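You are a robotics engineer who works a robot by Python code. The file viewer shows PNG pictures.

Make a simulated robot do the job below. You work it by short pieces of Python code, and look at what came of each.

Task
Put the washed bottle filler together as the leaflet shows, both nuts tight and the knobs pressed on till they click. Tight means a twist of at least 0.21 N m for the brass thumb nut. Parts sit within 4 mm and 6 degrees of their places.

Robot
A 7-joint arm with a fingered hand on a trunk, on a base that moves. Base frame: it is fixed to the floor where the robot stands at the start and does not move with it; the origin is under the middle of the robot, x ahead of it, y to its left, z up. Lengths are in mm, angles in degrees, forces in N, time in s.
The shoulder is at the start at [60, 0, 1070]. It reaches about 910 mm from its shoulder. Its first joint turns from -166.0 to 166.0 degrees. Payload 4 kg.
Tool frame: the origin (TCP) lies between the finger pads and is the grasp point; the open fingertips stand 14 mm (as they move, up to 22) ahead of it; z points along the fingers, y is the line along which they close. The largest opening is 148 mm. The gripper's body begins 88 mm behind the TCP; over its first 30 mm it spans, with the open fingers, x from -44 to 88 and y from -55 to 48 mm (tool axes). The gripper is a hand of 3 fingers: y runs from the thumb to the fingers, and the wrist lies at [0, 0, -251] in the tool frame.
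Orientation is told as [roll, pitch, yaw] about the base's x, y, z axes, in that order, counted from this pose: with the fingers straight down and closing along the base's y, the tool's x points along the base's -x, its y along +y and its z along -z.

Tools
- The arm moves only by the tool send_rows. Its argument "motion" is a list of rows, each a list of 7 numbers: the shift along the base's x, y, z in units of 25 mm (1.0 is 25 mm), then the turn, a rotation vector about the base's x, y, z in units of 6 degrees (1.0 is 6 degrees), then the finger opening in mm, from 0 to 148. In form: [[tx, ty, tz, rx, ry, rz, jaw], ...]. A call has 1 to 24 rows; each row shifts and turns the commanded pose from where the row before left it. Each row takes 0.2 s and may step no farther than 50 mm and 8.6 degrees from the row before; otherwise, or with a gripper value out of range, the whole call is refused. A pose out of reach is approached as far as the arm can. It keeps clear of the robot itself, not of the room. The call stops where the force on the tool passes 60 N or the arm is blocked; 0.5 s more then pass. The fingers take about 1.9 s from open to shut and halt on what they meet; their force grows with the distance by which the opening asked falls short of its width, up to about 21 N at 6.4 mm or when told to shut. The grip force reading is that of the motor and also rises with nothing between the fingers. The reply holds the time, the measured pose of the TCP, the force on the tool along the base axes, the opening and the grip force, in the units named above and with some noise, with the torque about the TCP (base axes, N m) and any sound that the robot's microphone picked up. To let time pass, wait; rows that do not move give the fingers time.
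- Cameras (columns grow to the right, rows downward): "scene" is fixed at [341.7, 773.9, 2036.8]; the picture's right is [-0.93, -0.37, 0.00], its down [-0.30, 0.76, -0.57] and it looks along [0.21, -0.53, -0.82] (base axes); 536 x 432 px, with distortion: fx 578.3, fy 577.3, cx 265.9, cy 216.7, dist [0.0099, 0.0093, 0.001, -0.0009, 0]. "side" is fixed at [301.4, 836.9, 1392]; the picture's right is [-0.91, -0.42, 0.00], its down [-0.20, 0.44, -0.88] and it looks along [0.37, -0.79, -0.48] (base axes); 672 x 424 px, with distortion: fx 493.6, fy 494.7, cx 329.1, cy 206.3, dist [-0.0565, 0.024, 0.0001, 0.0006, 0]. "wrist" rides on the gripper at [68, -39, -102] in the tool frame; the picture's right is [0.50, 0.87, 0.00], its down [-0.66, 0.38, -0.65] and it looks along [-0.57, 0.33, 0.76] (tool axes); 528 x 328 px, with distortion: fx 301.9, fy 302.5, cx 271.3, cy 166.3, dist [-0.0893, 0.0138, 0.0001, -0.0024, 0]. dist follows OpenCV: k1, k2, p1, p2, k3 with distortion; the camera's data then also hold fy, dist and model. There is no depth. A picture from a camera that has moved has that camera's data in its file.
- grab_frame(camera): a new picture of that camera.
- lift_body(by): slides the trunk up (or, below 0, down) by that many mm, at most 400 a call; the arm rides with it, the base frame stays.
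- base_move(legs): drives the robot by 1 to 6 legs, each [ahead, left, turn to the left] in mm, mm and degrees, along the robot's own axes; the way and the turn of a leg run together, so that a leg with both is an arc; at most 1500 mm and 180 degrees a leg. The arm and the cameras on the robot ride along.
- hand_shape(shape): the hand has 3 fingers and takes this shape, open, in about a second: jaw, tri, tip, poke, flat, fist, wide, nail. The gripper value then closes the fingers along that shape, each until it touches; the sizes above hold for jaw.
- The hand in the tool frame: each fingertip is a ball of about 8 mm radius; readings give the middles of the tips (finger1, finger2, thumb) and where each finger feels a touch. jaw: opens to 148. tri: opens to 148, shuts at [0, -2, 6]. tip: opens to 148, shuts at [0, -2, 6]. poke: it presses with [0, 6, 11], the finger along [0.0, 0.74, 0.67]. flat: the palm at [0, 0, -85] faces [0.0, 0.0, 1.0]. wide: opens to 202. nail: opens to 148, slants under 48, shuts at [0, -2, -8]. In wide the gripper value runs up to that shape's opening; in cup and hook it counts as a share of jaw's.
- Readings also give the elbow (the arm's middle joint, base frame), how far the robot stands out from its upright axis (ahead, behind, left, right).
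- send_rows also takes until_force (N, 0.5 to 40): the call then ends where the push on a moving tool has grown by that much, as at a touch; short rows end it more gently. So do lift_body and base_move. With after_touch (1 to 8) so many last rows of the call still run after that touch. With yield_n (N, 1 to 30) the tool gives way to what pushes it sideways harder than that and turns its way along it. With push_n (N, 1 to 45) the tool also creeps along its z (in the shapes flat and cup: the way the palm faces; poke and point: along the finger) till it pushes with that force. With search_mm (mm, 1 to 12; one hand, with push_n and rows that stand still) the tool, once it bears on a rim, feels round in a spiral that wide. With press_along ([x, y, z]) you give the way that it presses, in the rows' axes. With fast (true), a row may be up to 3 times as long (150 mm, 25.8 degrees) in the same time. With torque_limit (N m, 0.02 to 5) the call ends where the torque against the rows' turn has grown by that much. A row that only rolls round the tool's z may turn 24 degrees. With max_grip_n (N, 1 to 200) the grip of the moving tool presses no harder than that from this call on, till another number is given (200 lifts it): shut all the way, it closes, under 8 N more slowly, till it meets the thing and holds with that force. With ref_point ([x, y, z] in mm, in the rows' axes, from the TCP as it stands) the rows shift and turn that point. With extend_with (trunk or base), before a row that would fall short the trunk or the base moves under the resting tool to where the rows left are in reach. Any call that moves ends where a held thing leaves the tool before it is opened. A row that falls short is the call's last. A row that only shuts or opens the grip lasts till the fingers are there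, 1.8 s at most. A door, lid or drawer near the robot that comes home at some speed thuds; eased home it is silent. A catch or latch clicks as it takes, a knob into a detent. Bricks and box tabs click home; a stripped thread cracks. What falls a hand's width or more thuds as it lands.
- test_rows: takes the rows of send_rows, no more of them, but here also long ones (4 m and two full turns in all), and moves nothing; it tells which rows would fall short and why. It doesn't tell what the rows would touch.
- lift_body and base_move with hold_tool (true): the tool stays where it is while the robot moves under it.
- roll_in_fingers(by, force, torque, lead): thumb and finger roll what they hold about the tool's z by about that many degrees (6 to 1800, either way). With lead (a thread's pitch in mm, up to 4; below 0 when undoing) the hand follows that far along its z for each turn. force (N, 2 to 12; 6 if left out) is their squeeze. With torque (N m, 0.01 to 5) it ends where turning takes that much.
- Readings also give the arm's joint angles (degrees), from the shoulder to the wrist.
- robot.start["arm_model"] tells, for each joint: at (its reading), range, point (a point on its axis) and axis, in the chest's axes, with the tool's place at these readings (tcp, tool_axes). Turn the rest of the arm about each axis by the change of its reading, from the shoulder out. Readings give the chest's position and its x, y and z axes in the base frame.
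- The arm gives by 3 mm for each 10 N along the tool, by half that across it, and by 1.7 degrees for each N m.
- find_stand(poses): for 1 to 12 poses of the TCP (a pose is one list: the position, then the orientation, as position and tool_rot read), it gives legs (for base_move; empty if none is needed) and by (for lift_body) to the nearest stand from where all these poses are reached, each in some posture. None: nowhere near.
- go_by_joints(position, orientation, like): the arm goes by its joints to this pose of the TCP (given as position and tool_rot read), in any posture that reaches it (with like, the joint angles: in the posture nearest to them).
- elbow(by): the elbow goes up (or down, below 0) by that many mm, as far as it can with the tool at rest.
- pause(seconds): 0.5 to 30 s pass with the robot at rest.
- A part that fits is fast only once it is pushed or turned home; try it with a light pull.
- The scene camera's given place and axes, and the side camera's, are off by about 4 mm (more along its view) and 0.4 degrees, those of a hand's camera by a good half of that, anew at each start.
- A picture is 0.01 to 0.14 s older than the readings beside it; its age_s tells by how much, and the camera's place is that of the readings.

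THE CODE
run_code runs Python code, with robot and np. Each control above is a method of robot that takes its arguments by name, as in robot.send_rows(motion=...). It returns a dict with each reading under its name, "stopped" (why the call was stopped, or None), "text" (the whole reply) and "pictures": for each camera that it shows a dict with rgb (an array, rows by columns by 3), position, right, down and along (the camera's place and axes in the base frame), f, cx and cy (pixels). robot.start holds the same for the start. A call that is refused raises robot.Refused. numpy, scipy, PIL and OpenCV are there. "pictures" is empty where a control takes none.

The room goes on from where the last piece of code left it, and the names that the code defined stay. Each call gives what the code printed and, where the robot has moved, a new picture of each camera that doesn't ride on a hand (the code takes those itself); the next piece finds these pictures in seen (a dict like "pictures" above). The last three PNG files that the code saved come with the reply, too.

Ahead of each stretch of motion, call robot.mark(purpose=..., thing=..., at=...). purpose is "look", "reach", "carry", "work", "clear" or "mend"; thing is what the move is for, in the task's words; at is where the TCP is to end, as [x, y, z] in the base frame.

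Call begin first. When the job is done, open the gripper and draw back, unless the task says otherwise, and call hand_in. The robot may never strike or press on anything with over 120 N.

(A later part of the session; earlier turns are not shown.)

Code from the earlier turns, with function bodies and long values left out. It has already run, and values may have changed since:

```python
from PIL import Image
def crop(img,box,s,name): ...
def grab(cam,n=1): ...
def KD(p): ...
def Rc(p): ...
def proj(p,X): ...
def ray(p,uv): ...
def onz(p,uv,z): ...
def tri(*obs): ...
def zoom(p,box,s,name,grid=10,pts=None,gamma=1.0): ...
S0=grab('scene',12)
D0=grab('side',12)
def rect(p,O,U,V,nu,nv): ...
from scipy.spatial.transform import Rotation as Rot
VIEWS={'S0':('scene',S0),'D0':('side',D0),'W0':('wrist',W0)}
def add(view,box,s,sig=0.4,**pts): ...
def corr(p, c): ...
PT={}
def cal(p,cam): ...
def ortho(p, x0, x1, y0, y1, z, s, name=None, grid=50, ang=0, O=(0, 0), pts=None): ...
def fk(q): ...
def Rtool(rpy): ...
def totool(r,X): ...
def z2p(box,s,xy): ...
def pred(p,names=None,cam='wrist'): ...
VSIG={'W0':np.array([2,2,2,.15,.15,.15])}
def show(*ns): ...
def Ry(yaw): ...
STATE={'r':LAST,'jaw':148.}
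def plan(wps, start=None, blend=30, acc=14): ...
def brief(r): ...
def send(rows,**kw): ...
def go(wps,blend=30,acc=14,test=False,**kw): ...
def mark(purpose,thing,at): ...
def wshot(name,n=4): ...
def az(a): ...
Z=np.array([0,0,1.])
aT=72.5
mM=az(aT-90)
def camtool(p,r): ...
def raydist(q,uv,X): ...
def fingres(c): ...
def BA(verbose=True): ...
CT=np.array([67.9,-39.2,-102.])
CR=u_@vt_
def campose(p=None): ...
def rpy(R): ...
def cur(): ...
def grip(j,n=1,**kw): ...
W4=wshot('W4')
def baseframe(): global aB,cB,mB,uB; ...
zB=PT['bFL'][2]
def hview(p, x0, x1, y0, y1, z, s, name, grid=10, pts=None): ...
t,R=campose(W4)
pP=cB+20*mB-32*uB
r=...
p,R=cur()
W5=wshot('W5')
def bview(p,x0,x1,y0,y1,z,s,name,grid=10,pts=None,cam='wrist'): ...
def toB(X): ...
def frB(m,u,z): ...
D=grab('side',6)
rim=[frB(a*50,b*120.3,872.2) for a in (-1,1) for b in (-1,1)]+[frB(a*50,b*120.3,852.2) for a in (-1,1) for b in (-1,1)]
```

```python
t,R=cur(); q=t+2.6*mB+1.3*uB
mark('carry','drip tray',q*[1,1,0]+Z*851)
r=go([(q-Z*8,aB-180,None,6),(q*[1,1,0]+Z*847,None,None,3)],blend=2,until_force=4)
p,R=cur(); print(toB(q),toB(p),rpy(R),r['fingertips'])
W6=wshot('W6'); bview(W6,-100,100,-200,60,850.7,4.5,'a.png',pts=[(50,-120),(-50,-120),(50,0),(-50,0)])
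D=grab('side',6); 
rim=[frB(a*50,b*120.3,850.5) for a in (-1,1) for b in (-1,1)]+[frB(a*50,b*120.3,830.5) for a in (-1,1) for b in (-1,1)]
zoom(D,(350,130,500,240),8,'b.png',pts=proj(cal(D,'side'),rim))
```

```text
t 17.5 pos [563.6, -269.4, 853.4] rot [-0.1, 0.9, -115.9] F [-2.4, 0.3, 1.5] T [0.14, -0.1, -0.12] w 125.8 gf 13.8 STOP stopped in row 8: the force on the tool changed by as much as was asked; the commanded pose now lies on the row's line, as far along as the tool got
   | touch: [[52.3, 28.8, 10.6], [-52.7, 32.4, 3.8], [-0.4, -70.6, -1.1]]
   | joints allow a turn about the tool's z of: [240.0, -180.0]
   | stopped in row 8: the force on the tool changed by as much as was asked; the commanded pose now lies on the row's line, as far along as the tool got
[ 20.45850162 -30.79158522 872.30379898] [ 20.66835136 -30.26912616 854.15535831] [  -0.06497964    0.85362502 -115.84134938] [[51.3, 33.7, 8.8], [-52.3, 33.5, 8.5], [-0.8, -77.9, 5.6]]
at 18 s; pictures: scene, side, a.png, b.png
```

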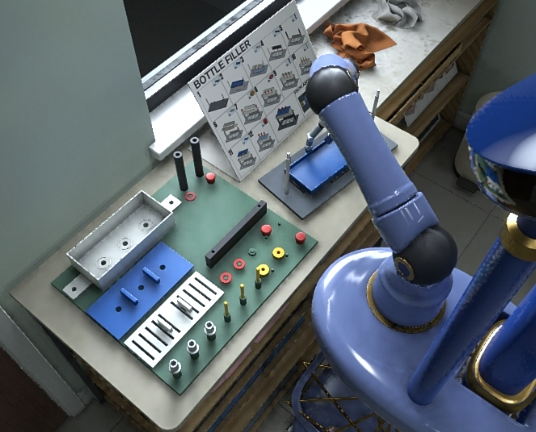

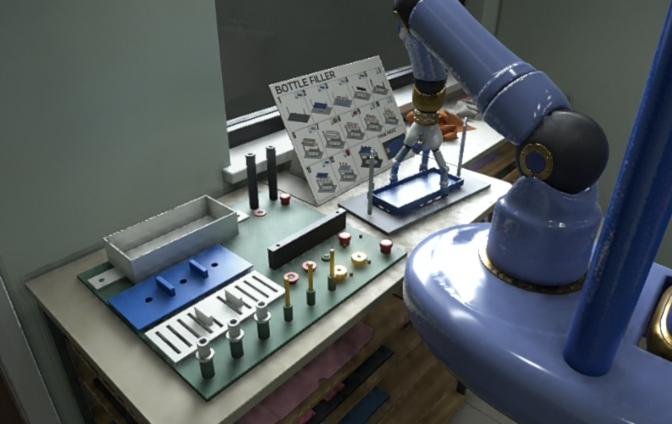

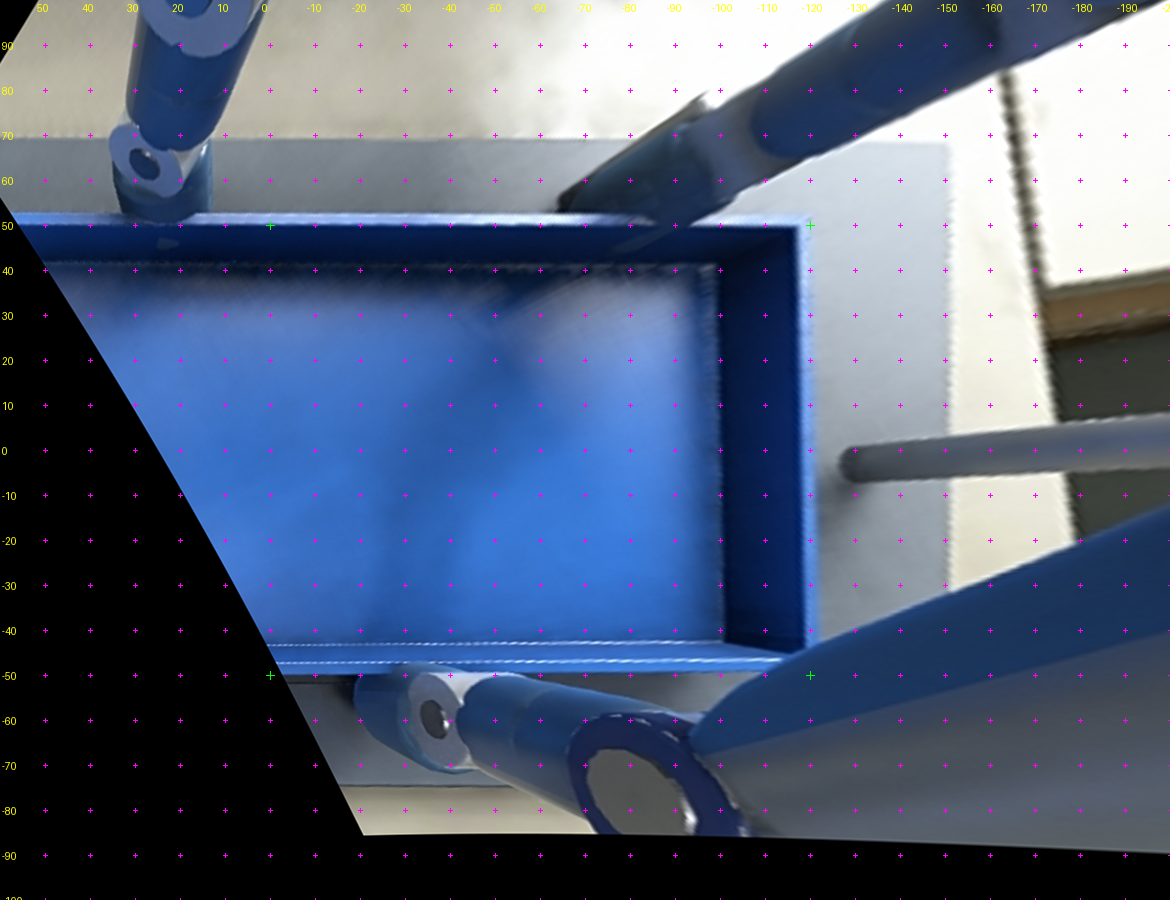

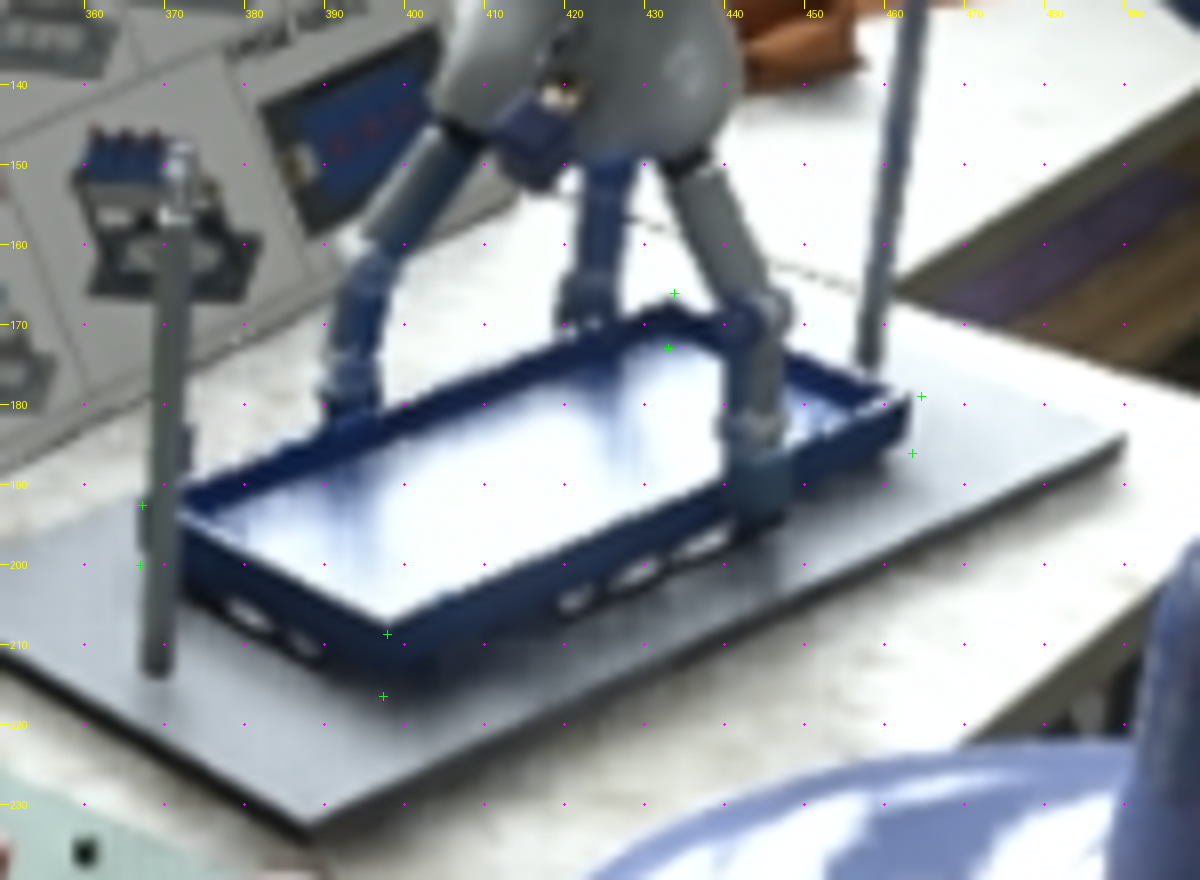

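```python
def rel(d,n=1,rv=(0,0,0),jaw=None): return [[*(np.array(d,float)/25/n),*(np.array(rv,float)/6/n),STATE['jaw'] if jaw is None else jaw] for i in range(n)]
def F(rows): return [[float(a) for a in r] for r in rows]
r=send(F(rel(-1.2*mB)+rel(-5*Z,3)),until_force=5)
p,R=cur(); print(toB(p),rpy(R),r['fingertips'])
W6=wshot('W6'); bview(W6,-100,100,-200,60,850.7,4.5,'a.png',pts=[(50,-120),(-50,-120),(50,0),(-50,0)])
D=grab('side',6); 
zoom(D,(350,130,500,240),8,'b.png',pts=proj(cal(D,'side'),rim))
```

```text
t 18.7 pos [563.9, -269.3, 853.3] rot [0.3, 1.1, -116.1] F [-0.6, 0.0, 1.3] T [0.06, -0.1, -0.15] w 125.8 gf 14.1 STOP stopped in row 3: the force on the tool changed by as much as was asked; the commanded pose now lies on the row's line, as far along as the tool got
   | touch: [[51.8, 28.4, 10.1], [-52.9, 29.8, 6.2], [-0.3, -71.8, -1.3]]
   | joints allow a turn about the tool's z of: [240.0, -180.0]
   | stopped in row 3: the force on the tool changed by as much as was asked; the commanded pose now lies on the row's line, as far along as the tool got
[ 20.31057196 -31.18837951 852.68263492] [   0.25323018    1.1059722  -116.08743847] [[50.8, 32.9, 9.6], [-52.9, 33.8, 9.0], [-0.8, -77.9, 5.6]]
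at 19 s; pictures: scene, side, a.png, b.png
```

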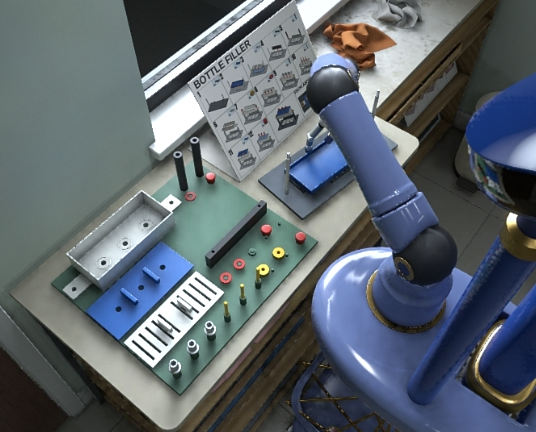

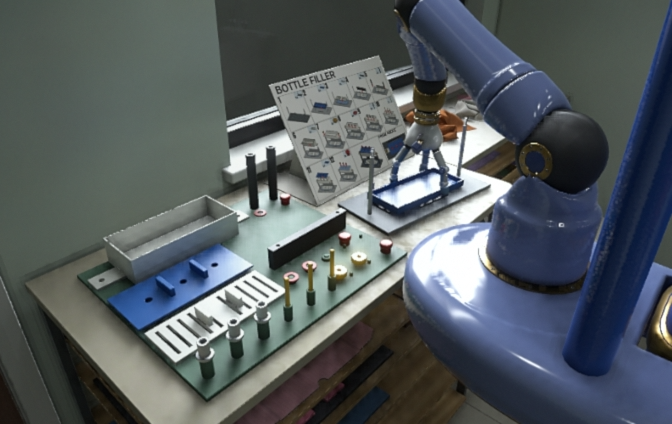

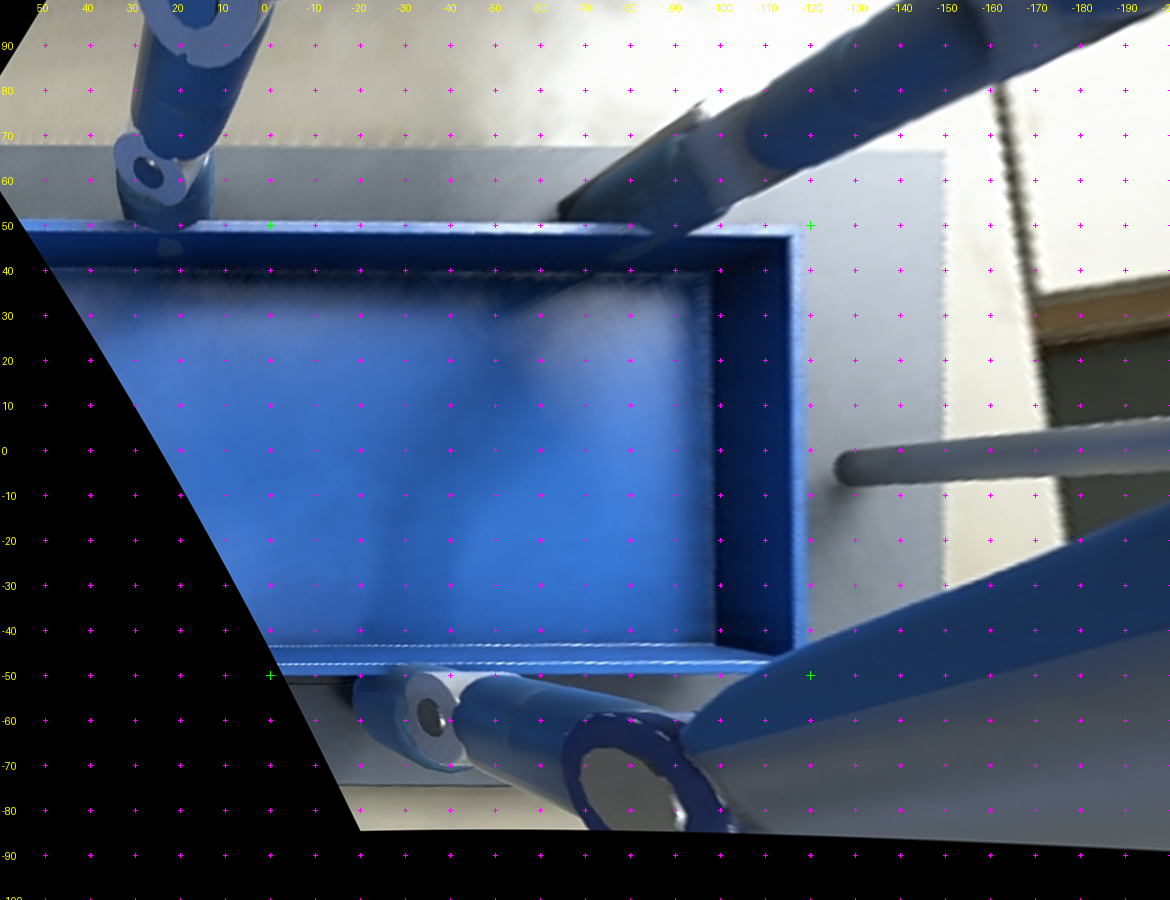

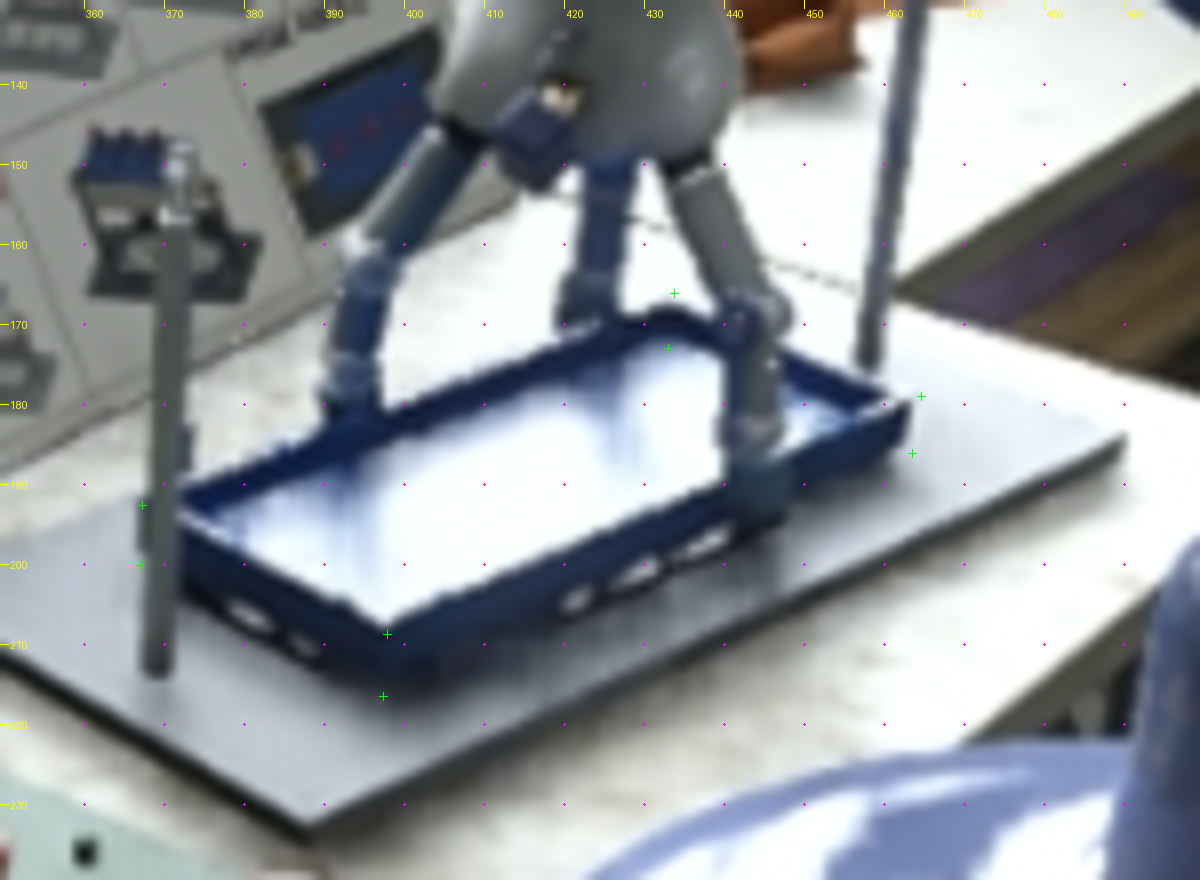

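```python
S=grab('scene',8)
zoom(W6,(130,170,330,290),6,'a.png',pts=proj(cal(W6,'wrist'),[frB(84.5,-184.5,830.5),frB(0,-160.85,830.5),PT['pinR'],frB(50,-120.2,850.5),frB(47.5,-117.7,833)]))
ribs=[frB(m,u,834.5) for m,u in ((-30,122.5),(-30,126.5),(30,122.5),(-51.5,50),(-55.5,50),(-51.5,-50))]
zoom(S,(270,135,350,205),12,'b.png',pts=proj(cal(S,'scene'),rim+ribs),gamma=.7)
a=zoom(D,(360,180,440,225),14,None,gamma=.6,pts=proj(cal(D,'side'),rim+ribs)); b=zoom(D0,(360,180,440,225),14,None,gamma=.6,pts=proj(cal(D,'side'),rim+ribs))
im=Image.new('RGB',(a.width,a.height*2)); im.paste(a,(0,0)); im.paste(b,(0,a.height)); im.save('c.png')
```

```text
at 19 s; pictures: a.png, b.png, c.png
```

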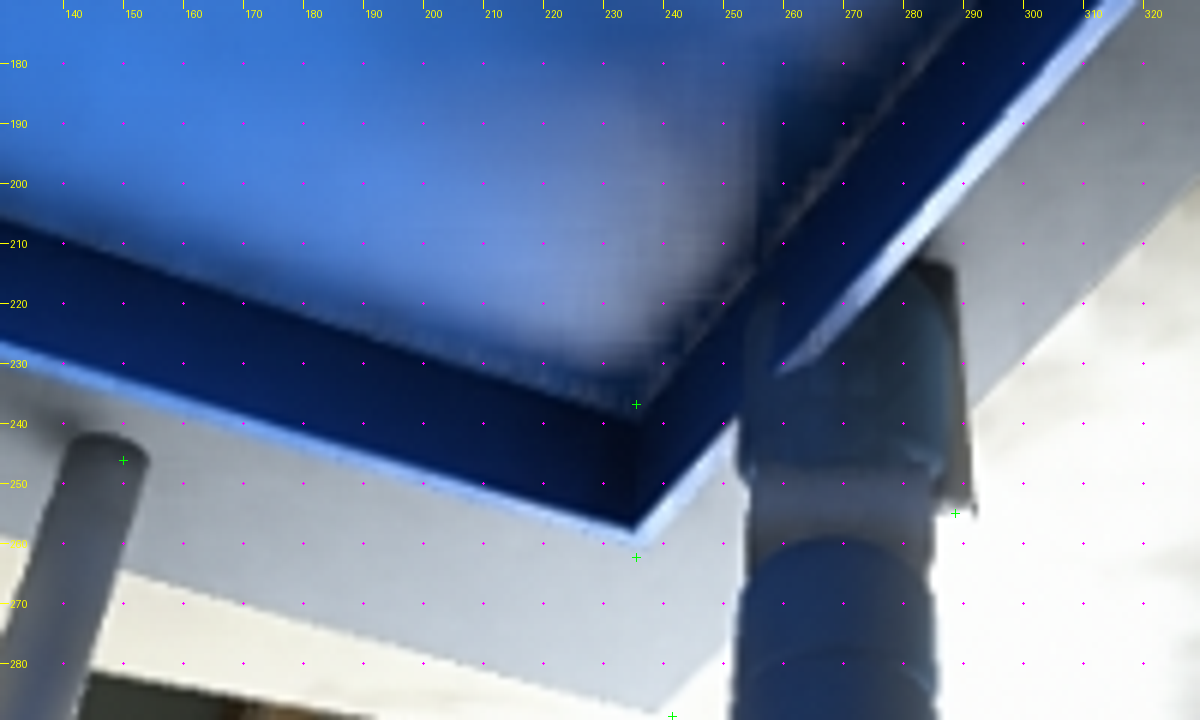

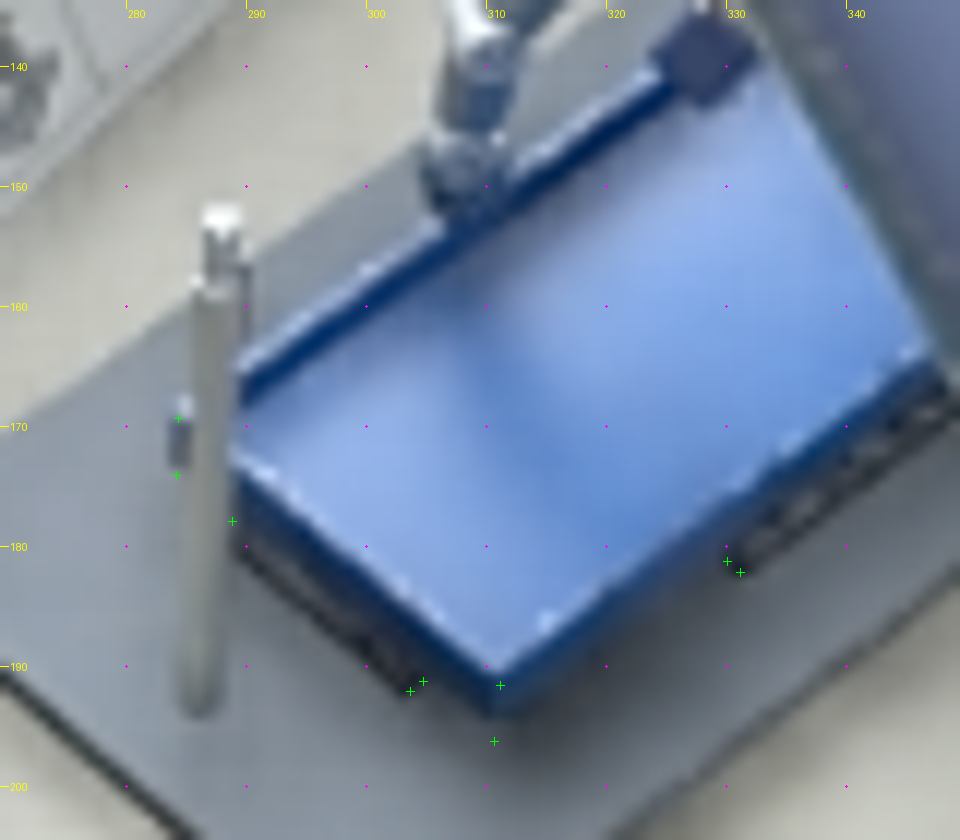

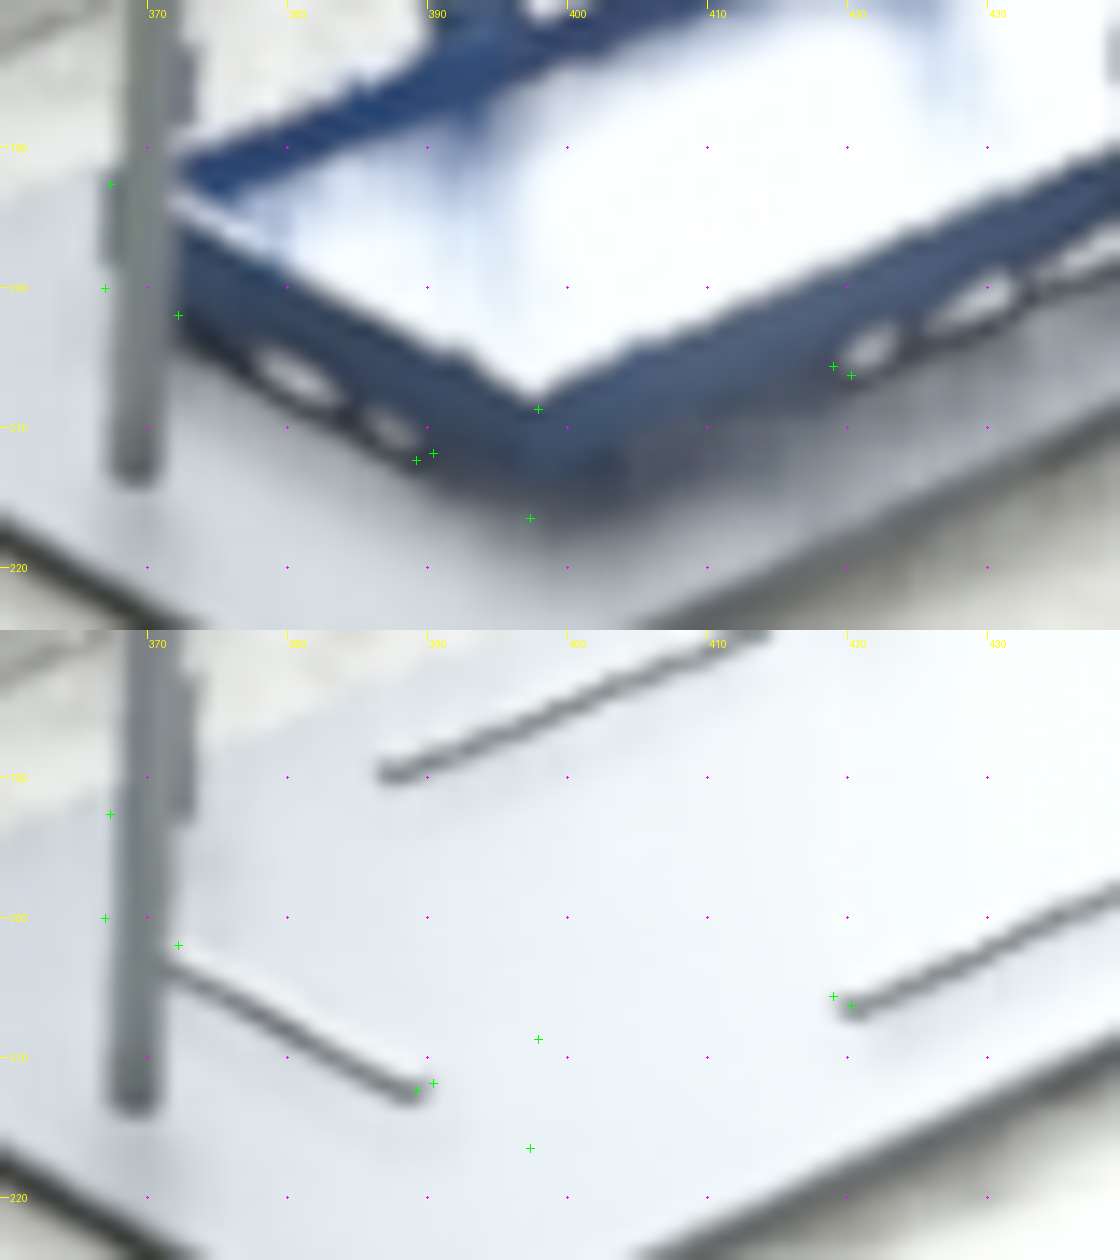

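```python
mark('clear','drip tray',cur()[0])
r=send(F(rel((0,0,0),1,jaw=134)+rel(-0.8*mB,1,jaw=140)+rel((0,0,0),2,jaw=143)))
p,R=cur(); print(toB(p),rpy(R),r['fingertips'])
W7=wshot('W7'); bview(W7,-100,100,-200,60,848.7,4.5,'a.png',pts=[(50,-120),(-50,-120),(50,0),(-50,0)])
D=grab('side',6); 
zoom(D,(350,130,500,240),8,'b.png',pts=proj(cal(D,'side'),rim))
```

```text
t 20.4 pos [561.4, -268.7, 852.5] rot [0.0, 0.3, -115.9] F [-0.4, 0.6, -0.1] T [0.03, -0.01, 0.02] w 143.7 gf 0.1 
   | mean force: [-0.17, -0.18, -0.26]
   | joints allow a turn about the tool's z of: [240.0, -180.0]
[ 19.06471484 -31.43648456 853.44548514] [  -0.17621193    0.28326227 -116.01008867] [[68.2, 40.0, 6.4], [-69.1, 39.6, 5.9], [0.2, -79.4, 5.7]]
at 20 s; pictures: scene, side, a.png, b.png
```

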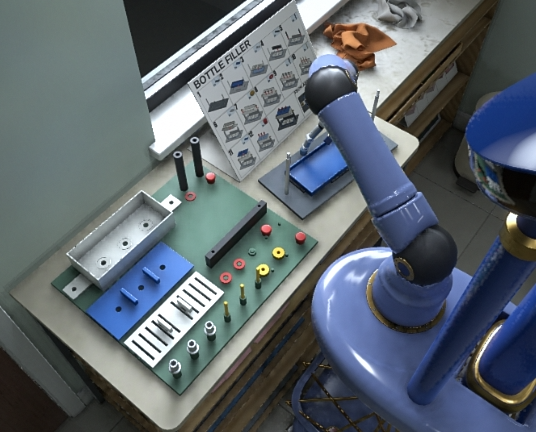

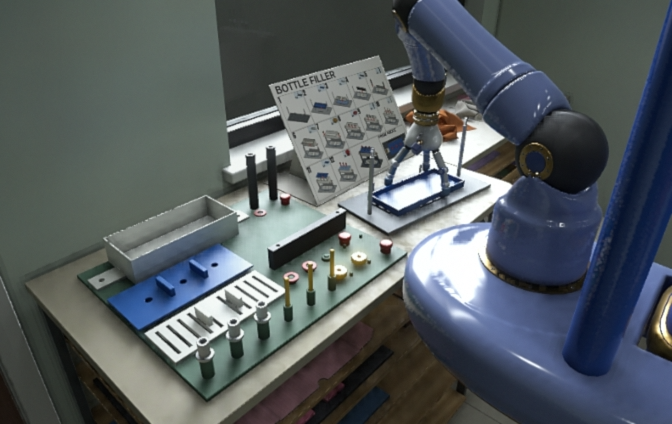

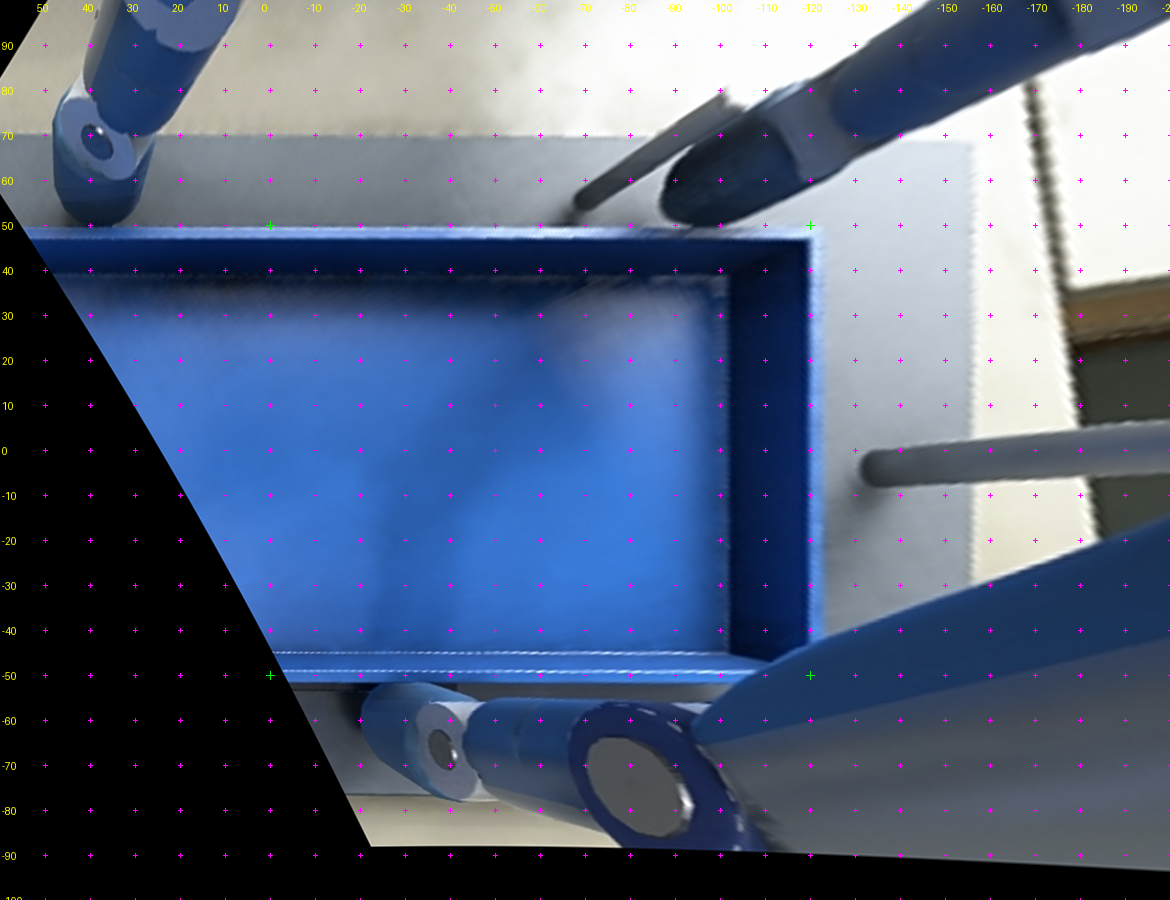

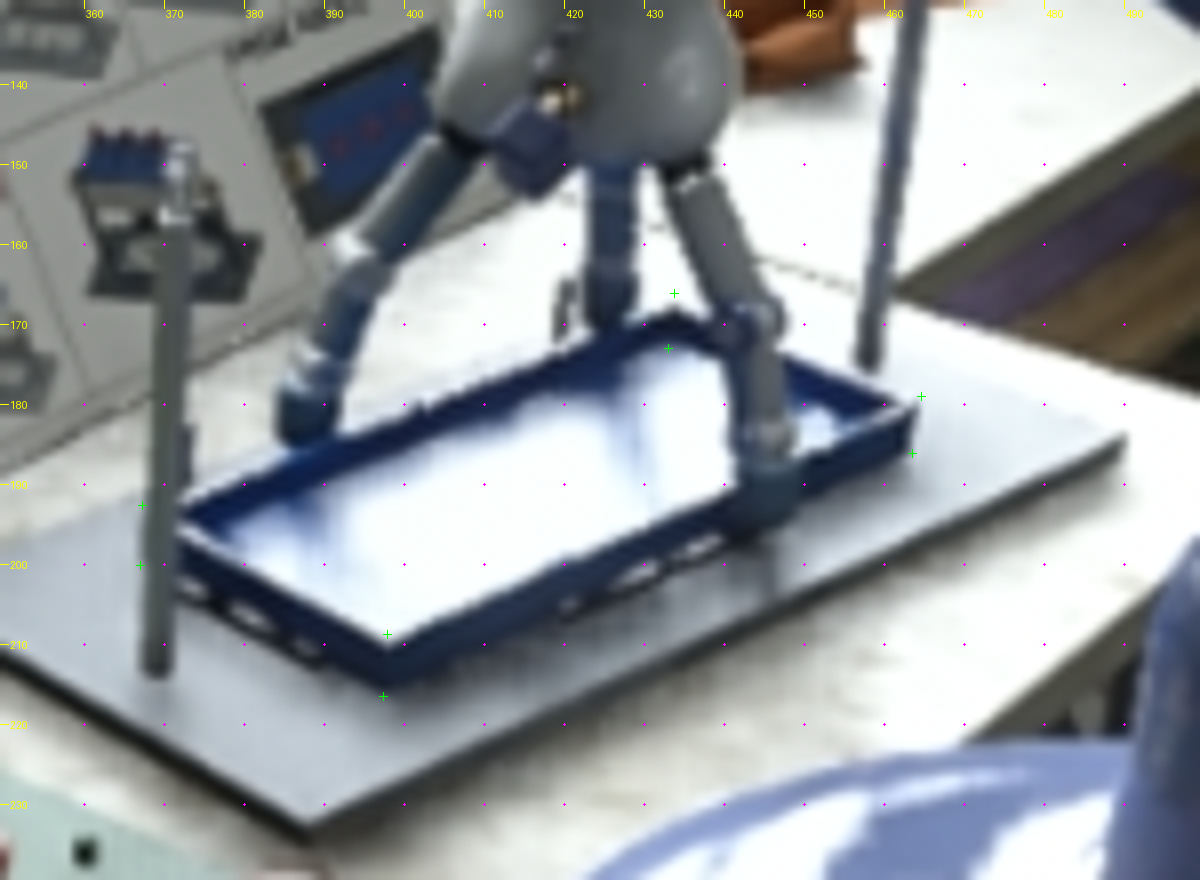

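```python
def meanR(Rs,w=None): return Rot.from_matrix(np.array(Rs)).mean(weights=w).as_matrix()
def meas():
    r=STATE['r']; p,R=campose(); return (p+np.array(r['position']))/2, meanR([R,Rtool(r['tool_rot'])])
STATE['cp'],STATE['cR']=meas(); STATE['var']=np.eye(3)*1.0
def cur(): return STATE['cp'].copy(),STATE['cR'].copy()
def resync(gain=1.0,axis=None):
    p,R=meas(); d=p-STATE['cp']
    if axis is not None: d=axis*(d@axis)
    else: STATE['cR']=meanR([STATE['cR'],R],[1-gain+1e-9,gain])
    STATE['cp']=STATE['cp']+gain*d
import re
def send(rows,free=True,**kw):
    rows=F(rows)
    for k in range(0,len(rows),24):
        ch=rows[k:k+24]; r=robot.send_rows(motion=ch,**kw); STATE['r']=r; STATE['jaw']=ch[-1][6]; brief(r)
        n=len(ch)
        if r['stopped']:
            m=re.search(r'row (\d+)',str(r['stopped'])); n=int(m.group(1)) if m else n; STATE['jaw']=ch[n-1][6]
        for row in ch[:n]:
            STATE['cp']=STATE['cp']+np.array(row[:3])*25; STATE['cR']=Rot.from_rotvec(np.radians(np.array(row[3:6])*6)).as_matrix()@STATE['cR']
        if r['stopped']:
            d=np.array(ch[n-1][:3])
            if 'row\'s line' in str(r['stopped']) and np.linalg.norm(d)>1e-6 and np.linalg.norm(ch[n-1][3:6])<0.05: resync(1,d/np.linalg.norm(d))
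            else: resync(1)
            break
        if 'push_n' in kw or 'yield_n' in kw: resync(1)
        elif free and np.linalg.norm(r['ft_force'])<3 and np.linalg.norm(np.sum(np.array(ch)[:,:3],0))>0.1:
            p,R=meas(); e=p-STATE['cp']; print('   track err',e.round(1),(rpy(R)-rpy(STATE['cR'])).round(2))
            resync(0.3 if np.linalg.norm(e)<4 else 1)
    return r
def brief(r):
    print('t',r['t'],'pos',r['position'],'rot',r['tool_rot'],'F',r['ft_force'],'T',r['torque'],'w',r['grip_width'],'gf',r['grasp_force'])
    known=('t:','position','tool_rot','ft_force','torque','grip_width','grasp_force','shape','fingertips','joint angles','elbow','trunk travel','robot x','stands out','chest','joints allow')
    for l in r['text'].split('\n'):
        if not l.startswith(known): print('   |',l)
def wshot(name,n=4,free=True):
    p=grab('wrist',n); r=STATE['r']; p['r']=r
    t,R=campose(p); ts=[t,np.array(r['position'])]; Rs=[R,Rtool(r['tool_rot'])]
    if free and np.linalg.norm(STATE['cp']-t)<4: ts.append(STATE['cp'])
    t=np.mean(ts,0); R=meanR(Rs); p['position']=t+R@CT; p['right'],p['down'],p['along']=CR@R.T
    VIEWS[name]=('wrist',p); VSIG[name]=np.array([.55,.55,.55,.07,.07,.07]); return p
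for v in ('W1','W2','W3'): VSIG[v]=np.array([.8,.8,.8,.07,.07,.07])
grc=(PT['gr1']+PT['gr3'])/2; d=PT['gr4']-PT['gr1']; aG=np.degrees(np.arctan2(d[1],d[0])); print(grc,aG,np.linalg.norm(d),np.linalg.norm(PT['gr4']-PT['gr3']))
t,R=cur(); pH=grc*[1,1,0]+24*mM
mark('clear','drip tray',t*[1,1,0]+Z*1025)
rows=plan([(t+Z*40,aB-180,146,25),(t*[1,1,0]+Z*1030+20*uB,None,None,47),((690,-20,1030),None,None,47),(pH+Z*935,aT-180,94,47),(pH+Z*885,None,None,30)],blend=[15,50,60,30])
print(len(rows))
mark('reach','grate',pH+Z*850)
r=send(rows); print(r['fingertips'],r['joint angles'])
W8=wshot('W8'); zoom(W8,(0,0,528,328),2.4,'a.png',grid=20,pts=pred(W8))
hview(W8,-100,60,-130,70,grc[2],5.5,'b.png')
```

```text
[738.30747657 330.24377064 833.99252367] 72.50833601421306 230.78976215812443 91.18196510910762
21
t 25.1 pos [762.6, 323.5, 885.6] rot [-0.1, 0.1, -107.6] F [0.5, -0.1, 0.0] T [-0.01, 0.02, 0.0] w 93.5 gf 0.0
   track err [1.4 0.1 1.1] [-0.02  0.1  -0.06]
[[48.0, 26.2, 6.1], [-47.4, 26.9, 7.0], [0.4, -55.7, 5.8]] [-60.8, 53.3, -40.0, 92.5, 42.2, 50.2, 5.4]
at 25 s; pictures: scene, side, a.png, b.png
```

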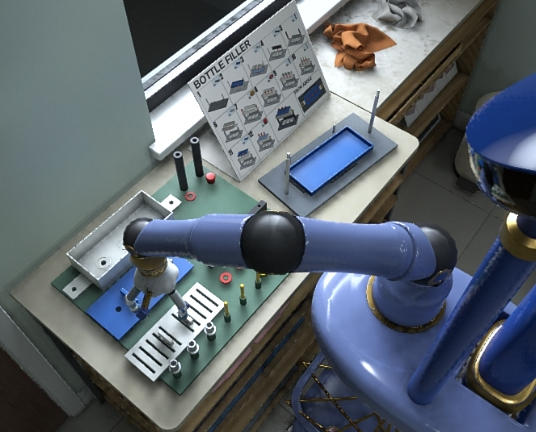

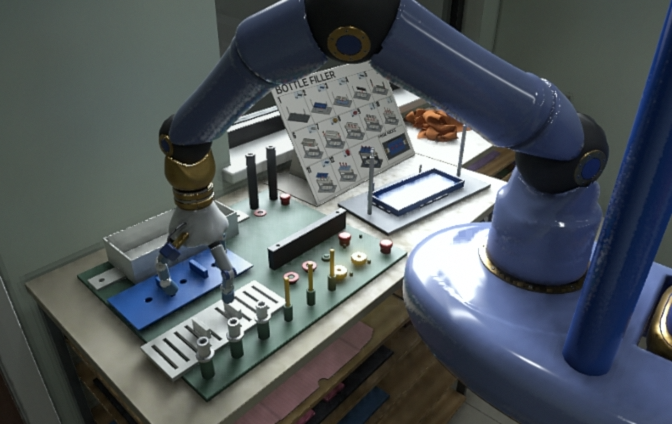

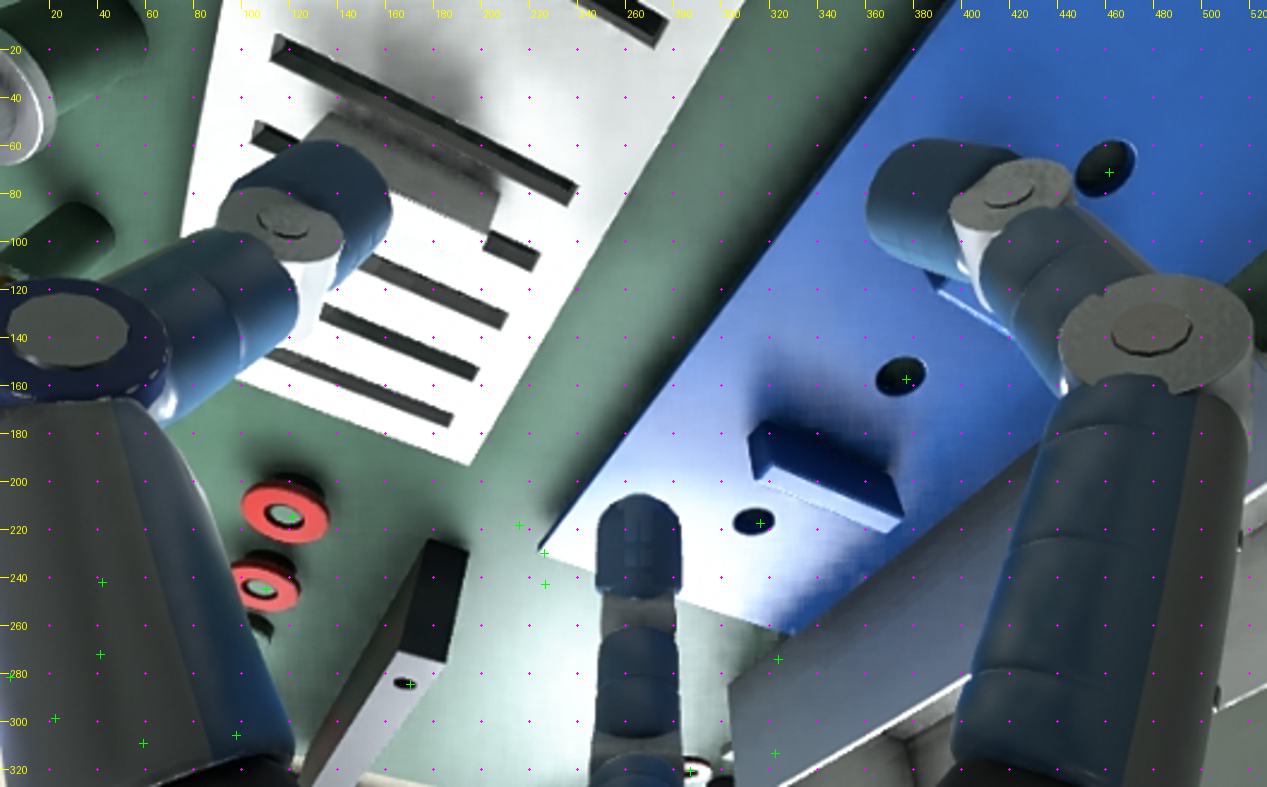

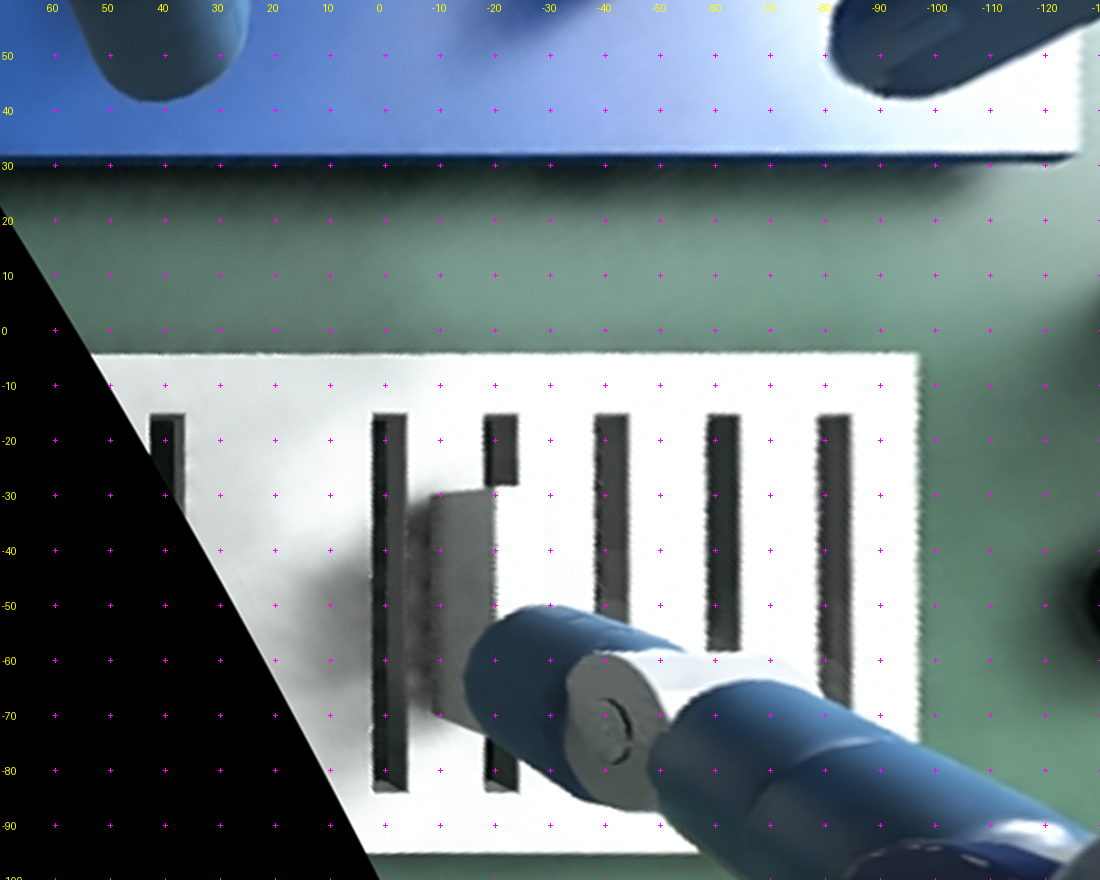

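```python
S=grab('scene',6); D=grab('side',6)
dS=np.abs(S['rgbf']-S0['rgbf']).max(2); 
a=zoom(S,(40,130,330,400),2.1,None,grid=0); b=zoom(S0,(40,130,330,400),2.1,None,grid=0)
im=Image.new('RGB',(a.width*2,a.height)); im.paste(a,(0,0)); im.paste(b,(a.width,0)); im.save('a.png')
hview(W8,-20,120,-130,70,PT['lidh1'][2]+18,5.5,'b.png')
zoom(W8,(90,140,400,328),4,'c.png')
```

```text
at 25 s; pictures: a.png, b.png, c.png
```

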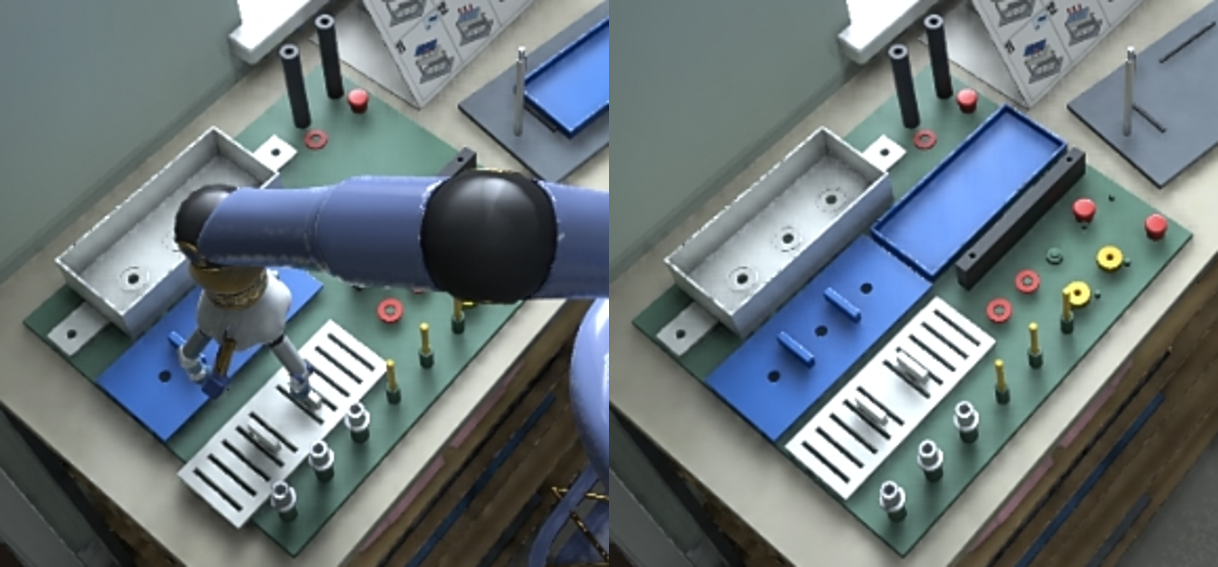

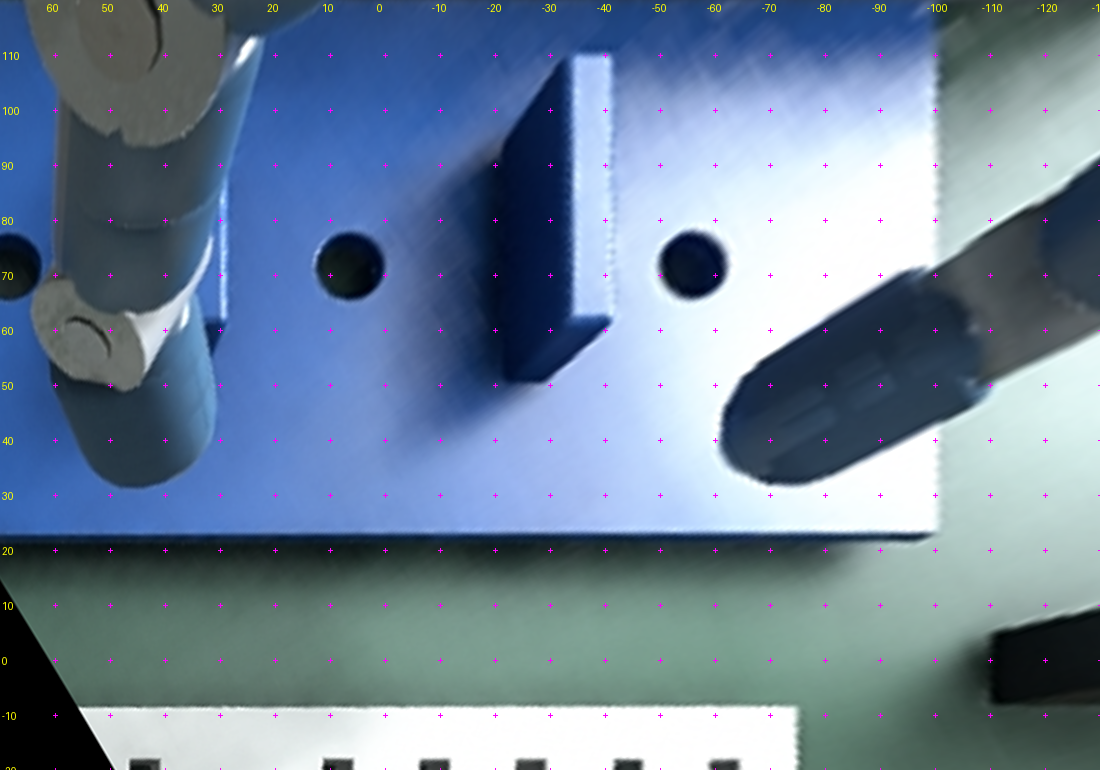

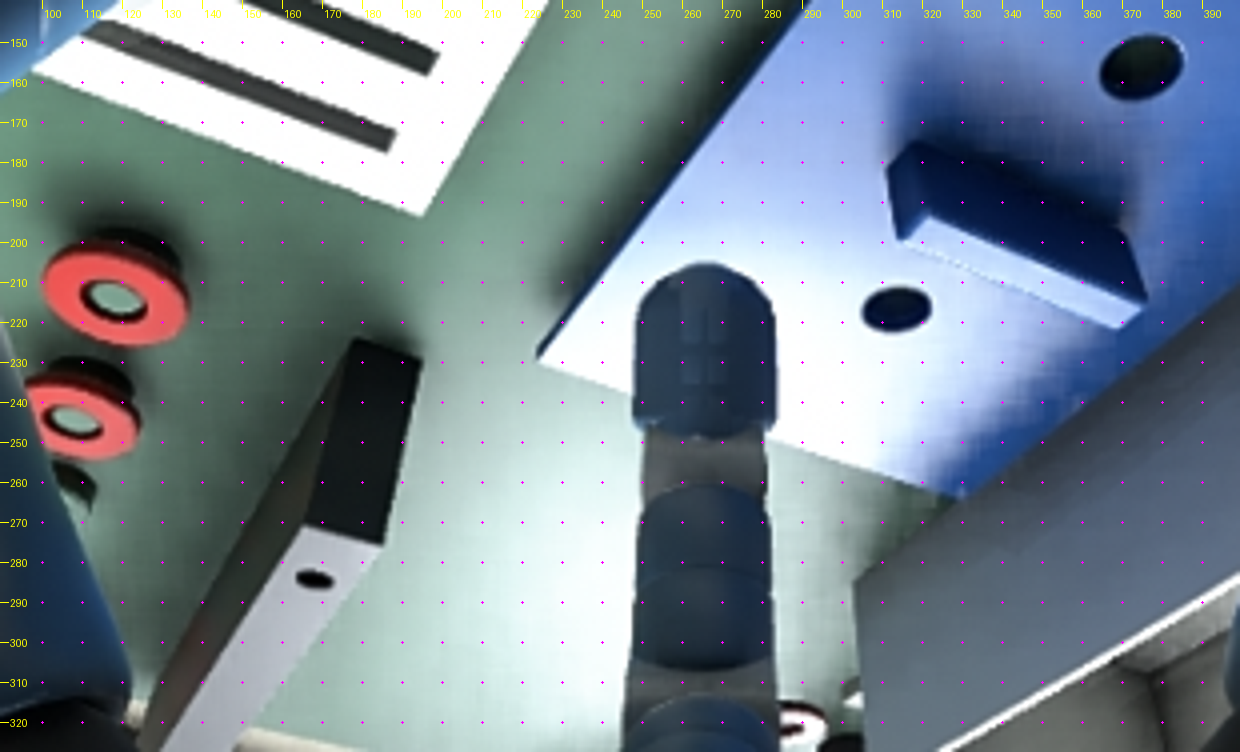

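```python
add('W8',(90,140),4,ringB=(116,299),ringA=(74,421),barh2=(315,579),lidh1=(896,309),lidh2=(1141,67),lid2=(537,358))
add('W8',(0,0),2.4,sig=.6,lidh3=(1105,168))
BA()
t8,R8=campose(W8); yaw8=rpy(R8)[2]
gC=t8*[1,1,0]+az(yaw8+90)*(-49.5)+az(yaw8+180)*19.0
pG=gC+24.5*mM+Z*(PT['gr1'][2]+10.5+6); print(yaw8,gC,pG)
mark('reach','grate',pG)
r=go([(pG+Z*27,yaw8,None,20),(pG+Z*14,None,None,12)],blend=8)
r=go([(pG,None,None,8)],until_force=4)
W9=wshot('W9'); zoom(W9,(0,0,528,328),2.4,'a.png',grid=20)
hview(W9,-100,60,-130,70,PT['gr1'][2],5.5,'b.png')
```

```text
{'scene': array([-0.09,  1.19,  3.47, -0.08,  0.02, -0.06]), 'side': array([ 3.13, -0.63,  3.41, -0.14, -0.03, -0.09]), 'wrist': array([ 3.43, -0.17, -2.63, -0.05,  0.35,  0.14])} cost 34.0 n 149 fing [-0.6  0.8 -0.6]
W0 [-0.73  0.84 -0.62  0.09 -0.02 -0.05]; W1 [ 0.03  0.52 -0.61 -0.06  0.01  0.01]; W2 [-0.61 -0.49  0.14  0.02 -0.02  0.01]; W3 [-0.25 -0.56  0.18  0.02 -0.01  0.01]; W8 [ 0.48  0.16  0.08 -0.01  0.04 -0.01]; 
out W1 tk2 [ 0.15 -1.02]
-107.56348813188552 [720.81122194 356.15921855   0.        ] [744.17728723 348.79192647 850.54004805]
t 26.3 pos [745.6, 349.1, 864.7] rot [0.0, 0.1, -107.5] F [-1.5, 0.3, 0.4] T [0.0, 0.02, 0.0] w 93.6 gf 0.0
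   track err [ 1.7 -0.   0. ] [0.03 0.12 0.03]
t 27.3 pos [744.0, 350.1, 850.6] rot [-0.1, 0.1, -107.5] F [0.1, 0.4, 0.1] T [-0.01, -0.02, -0.04] w 93.5 gf 0.1
   track err [-0.4  0.7 -0.5] [-0.04  0.08  0.01]
at 27 s; pictures: scene, side, a.png, b.png
```

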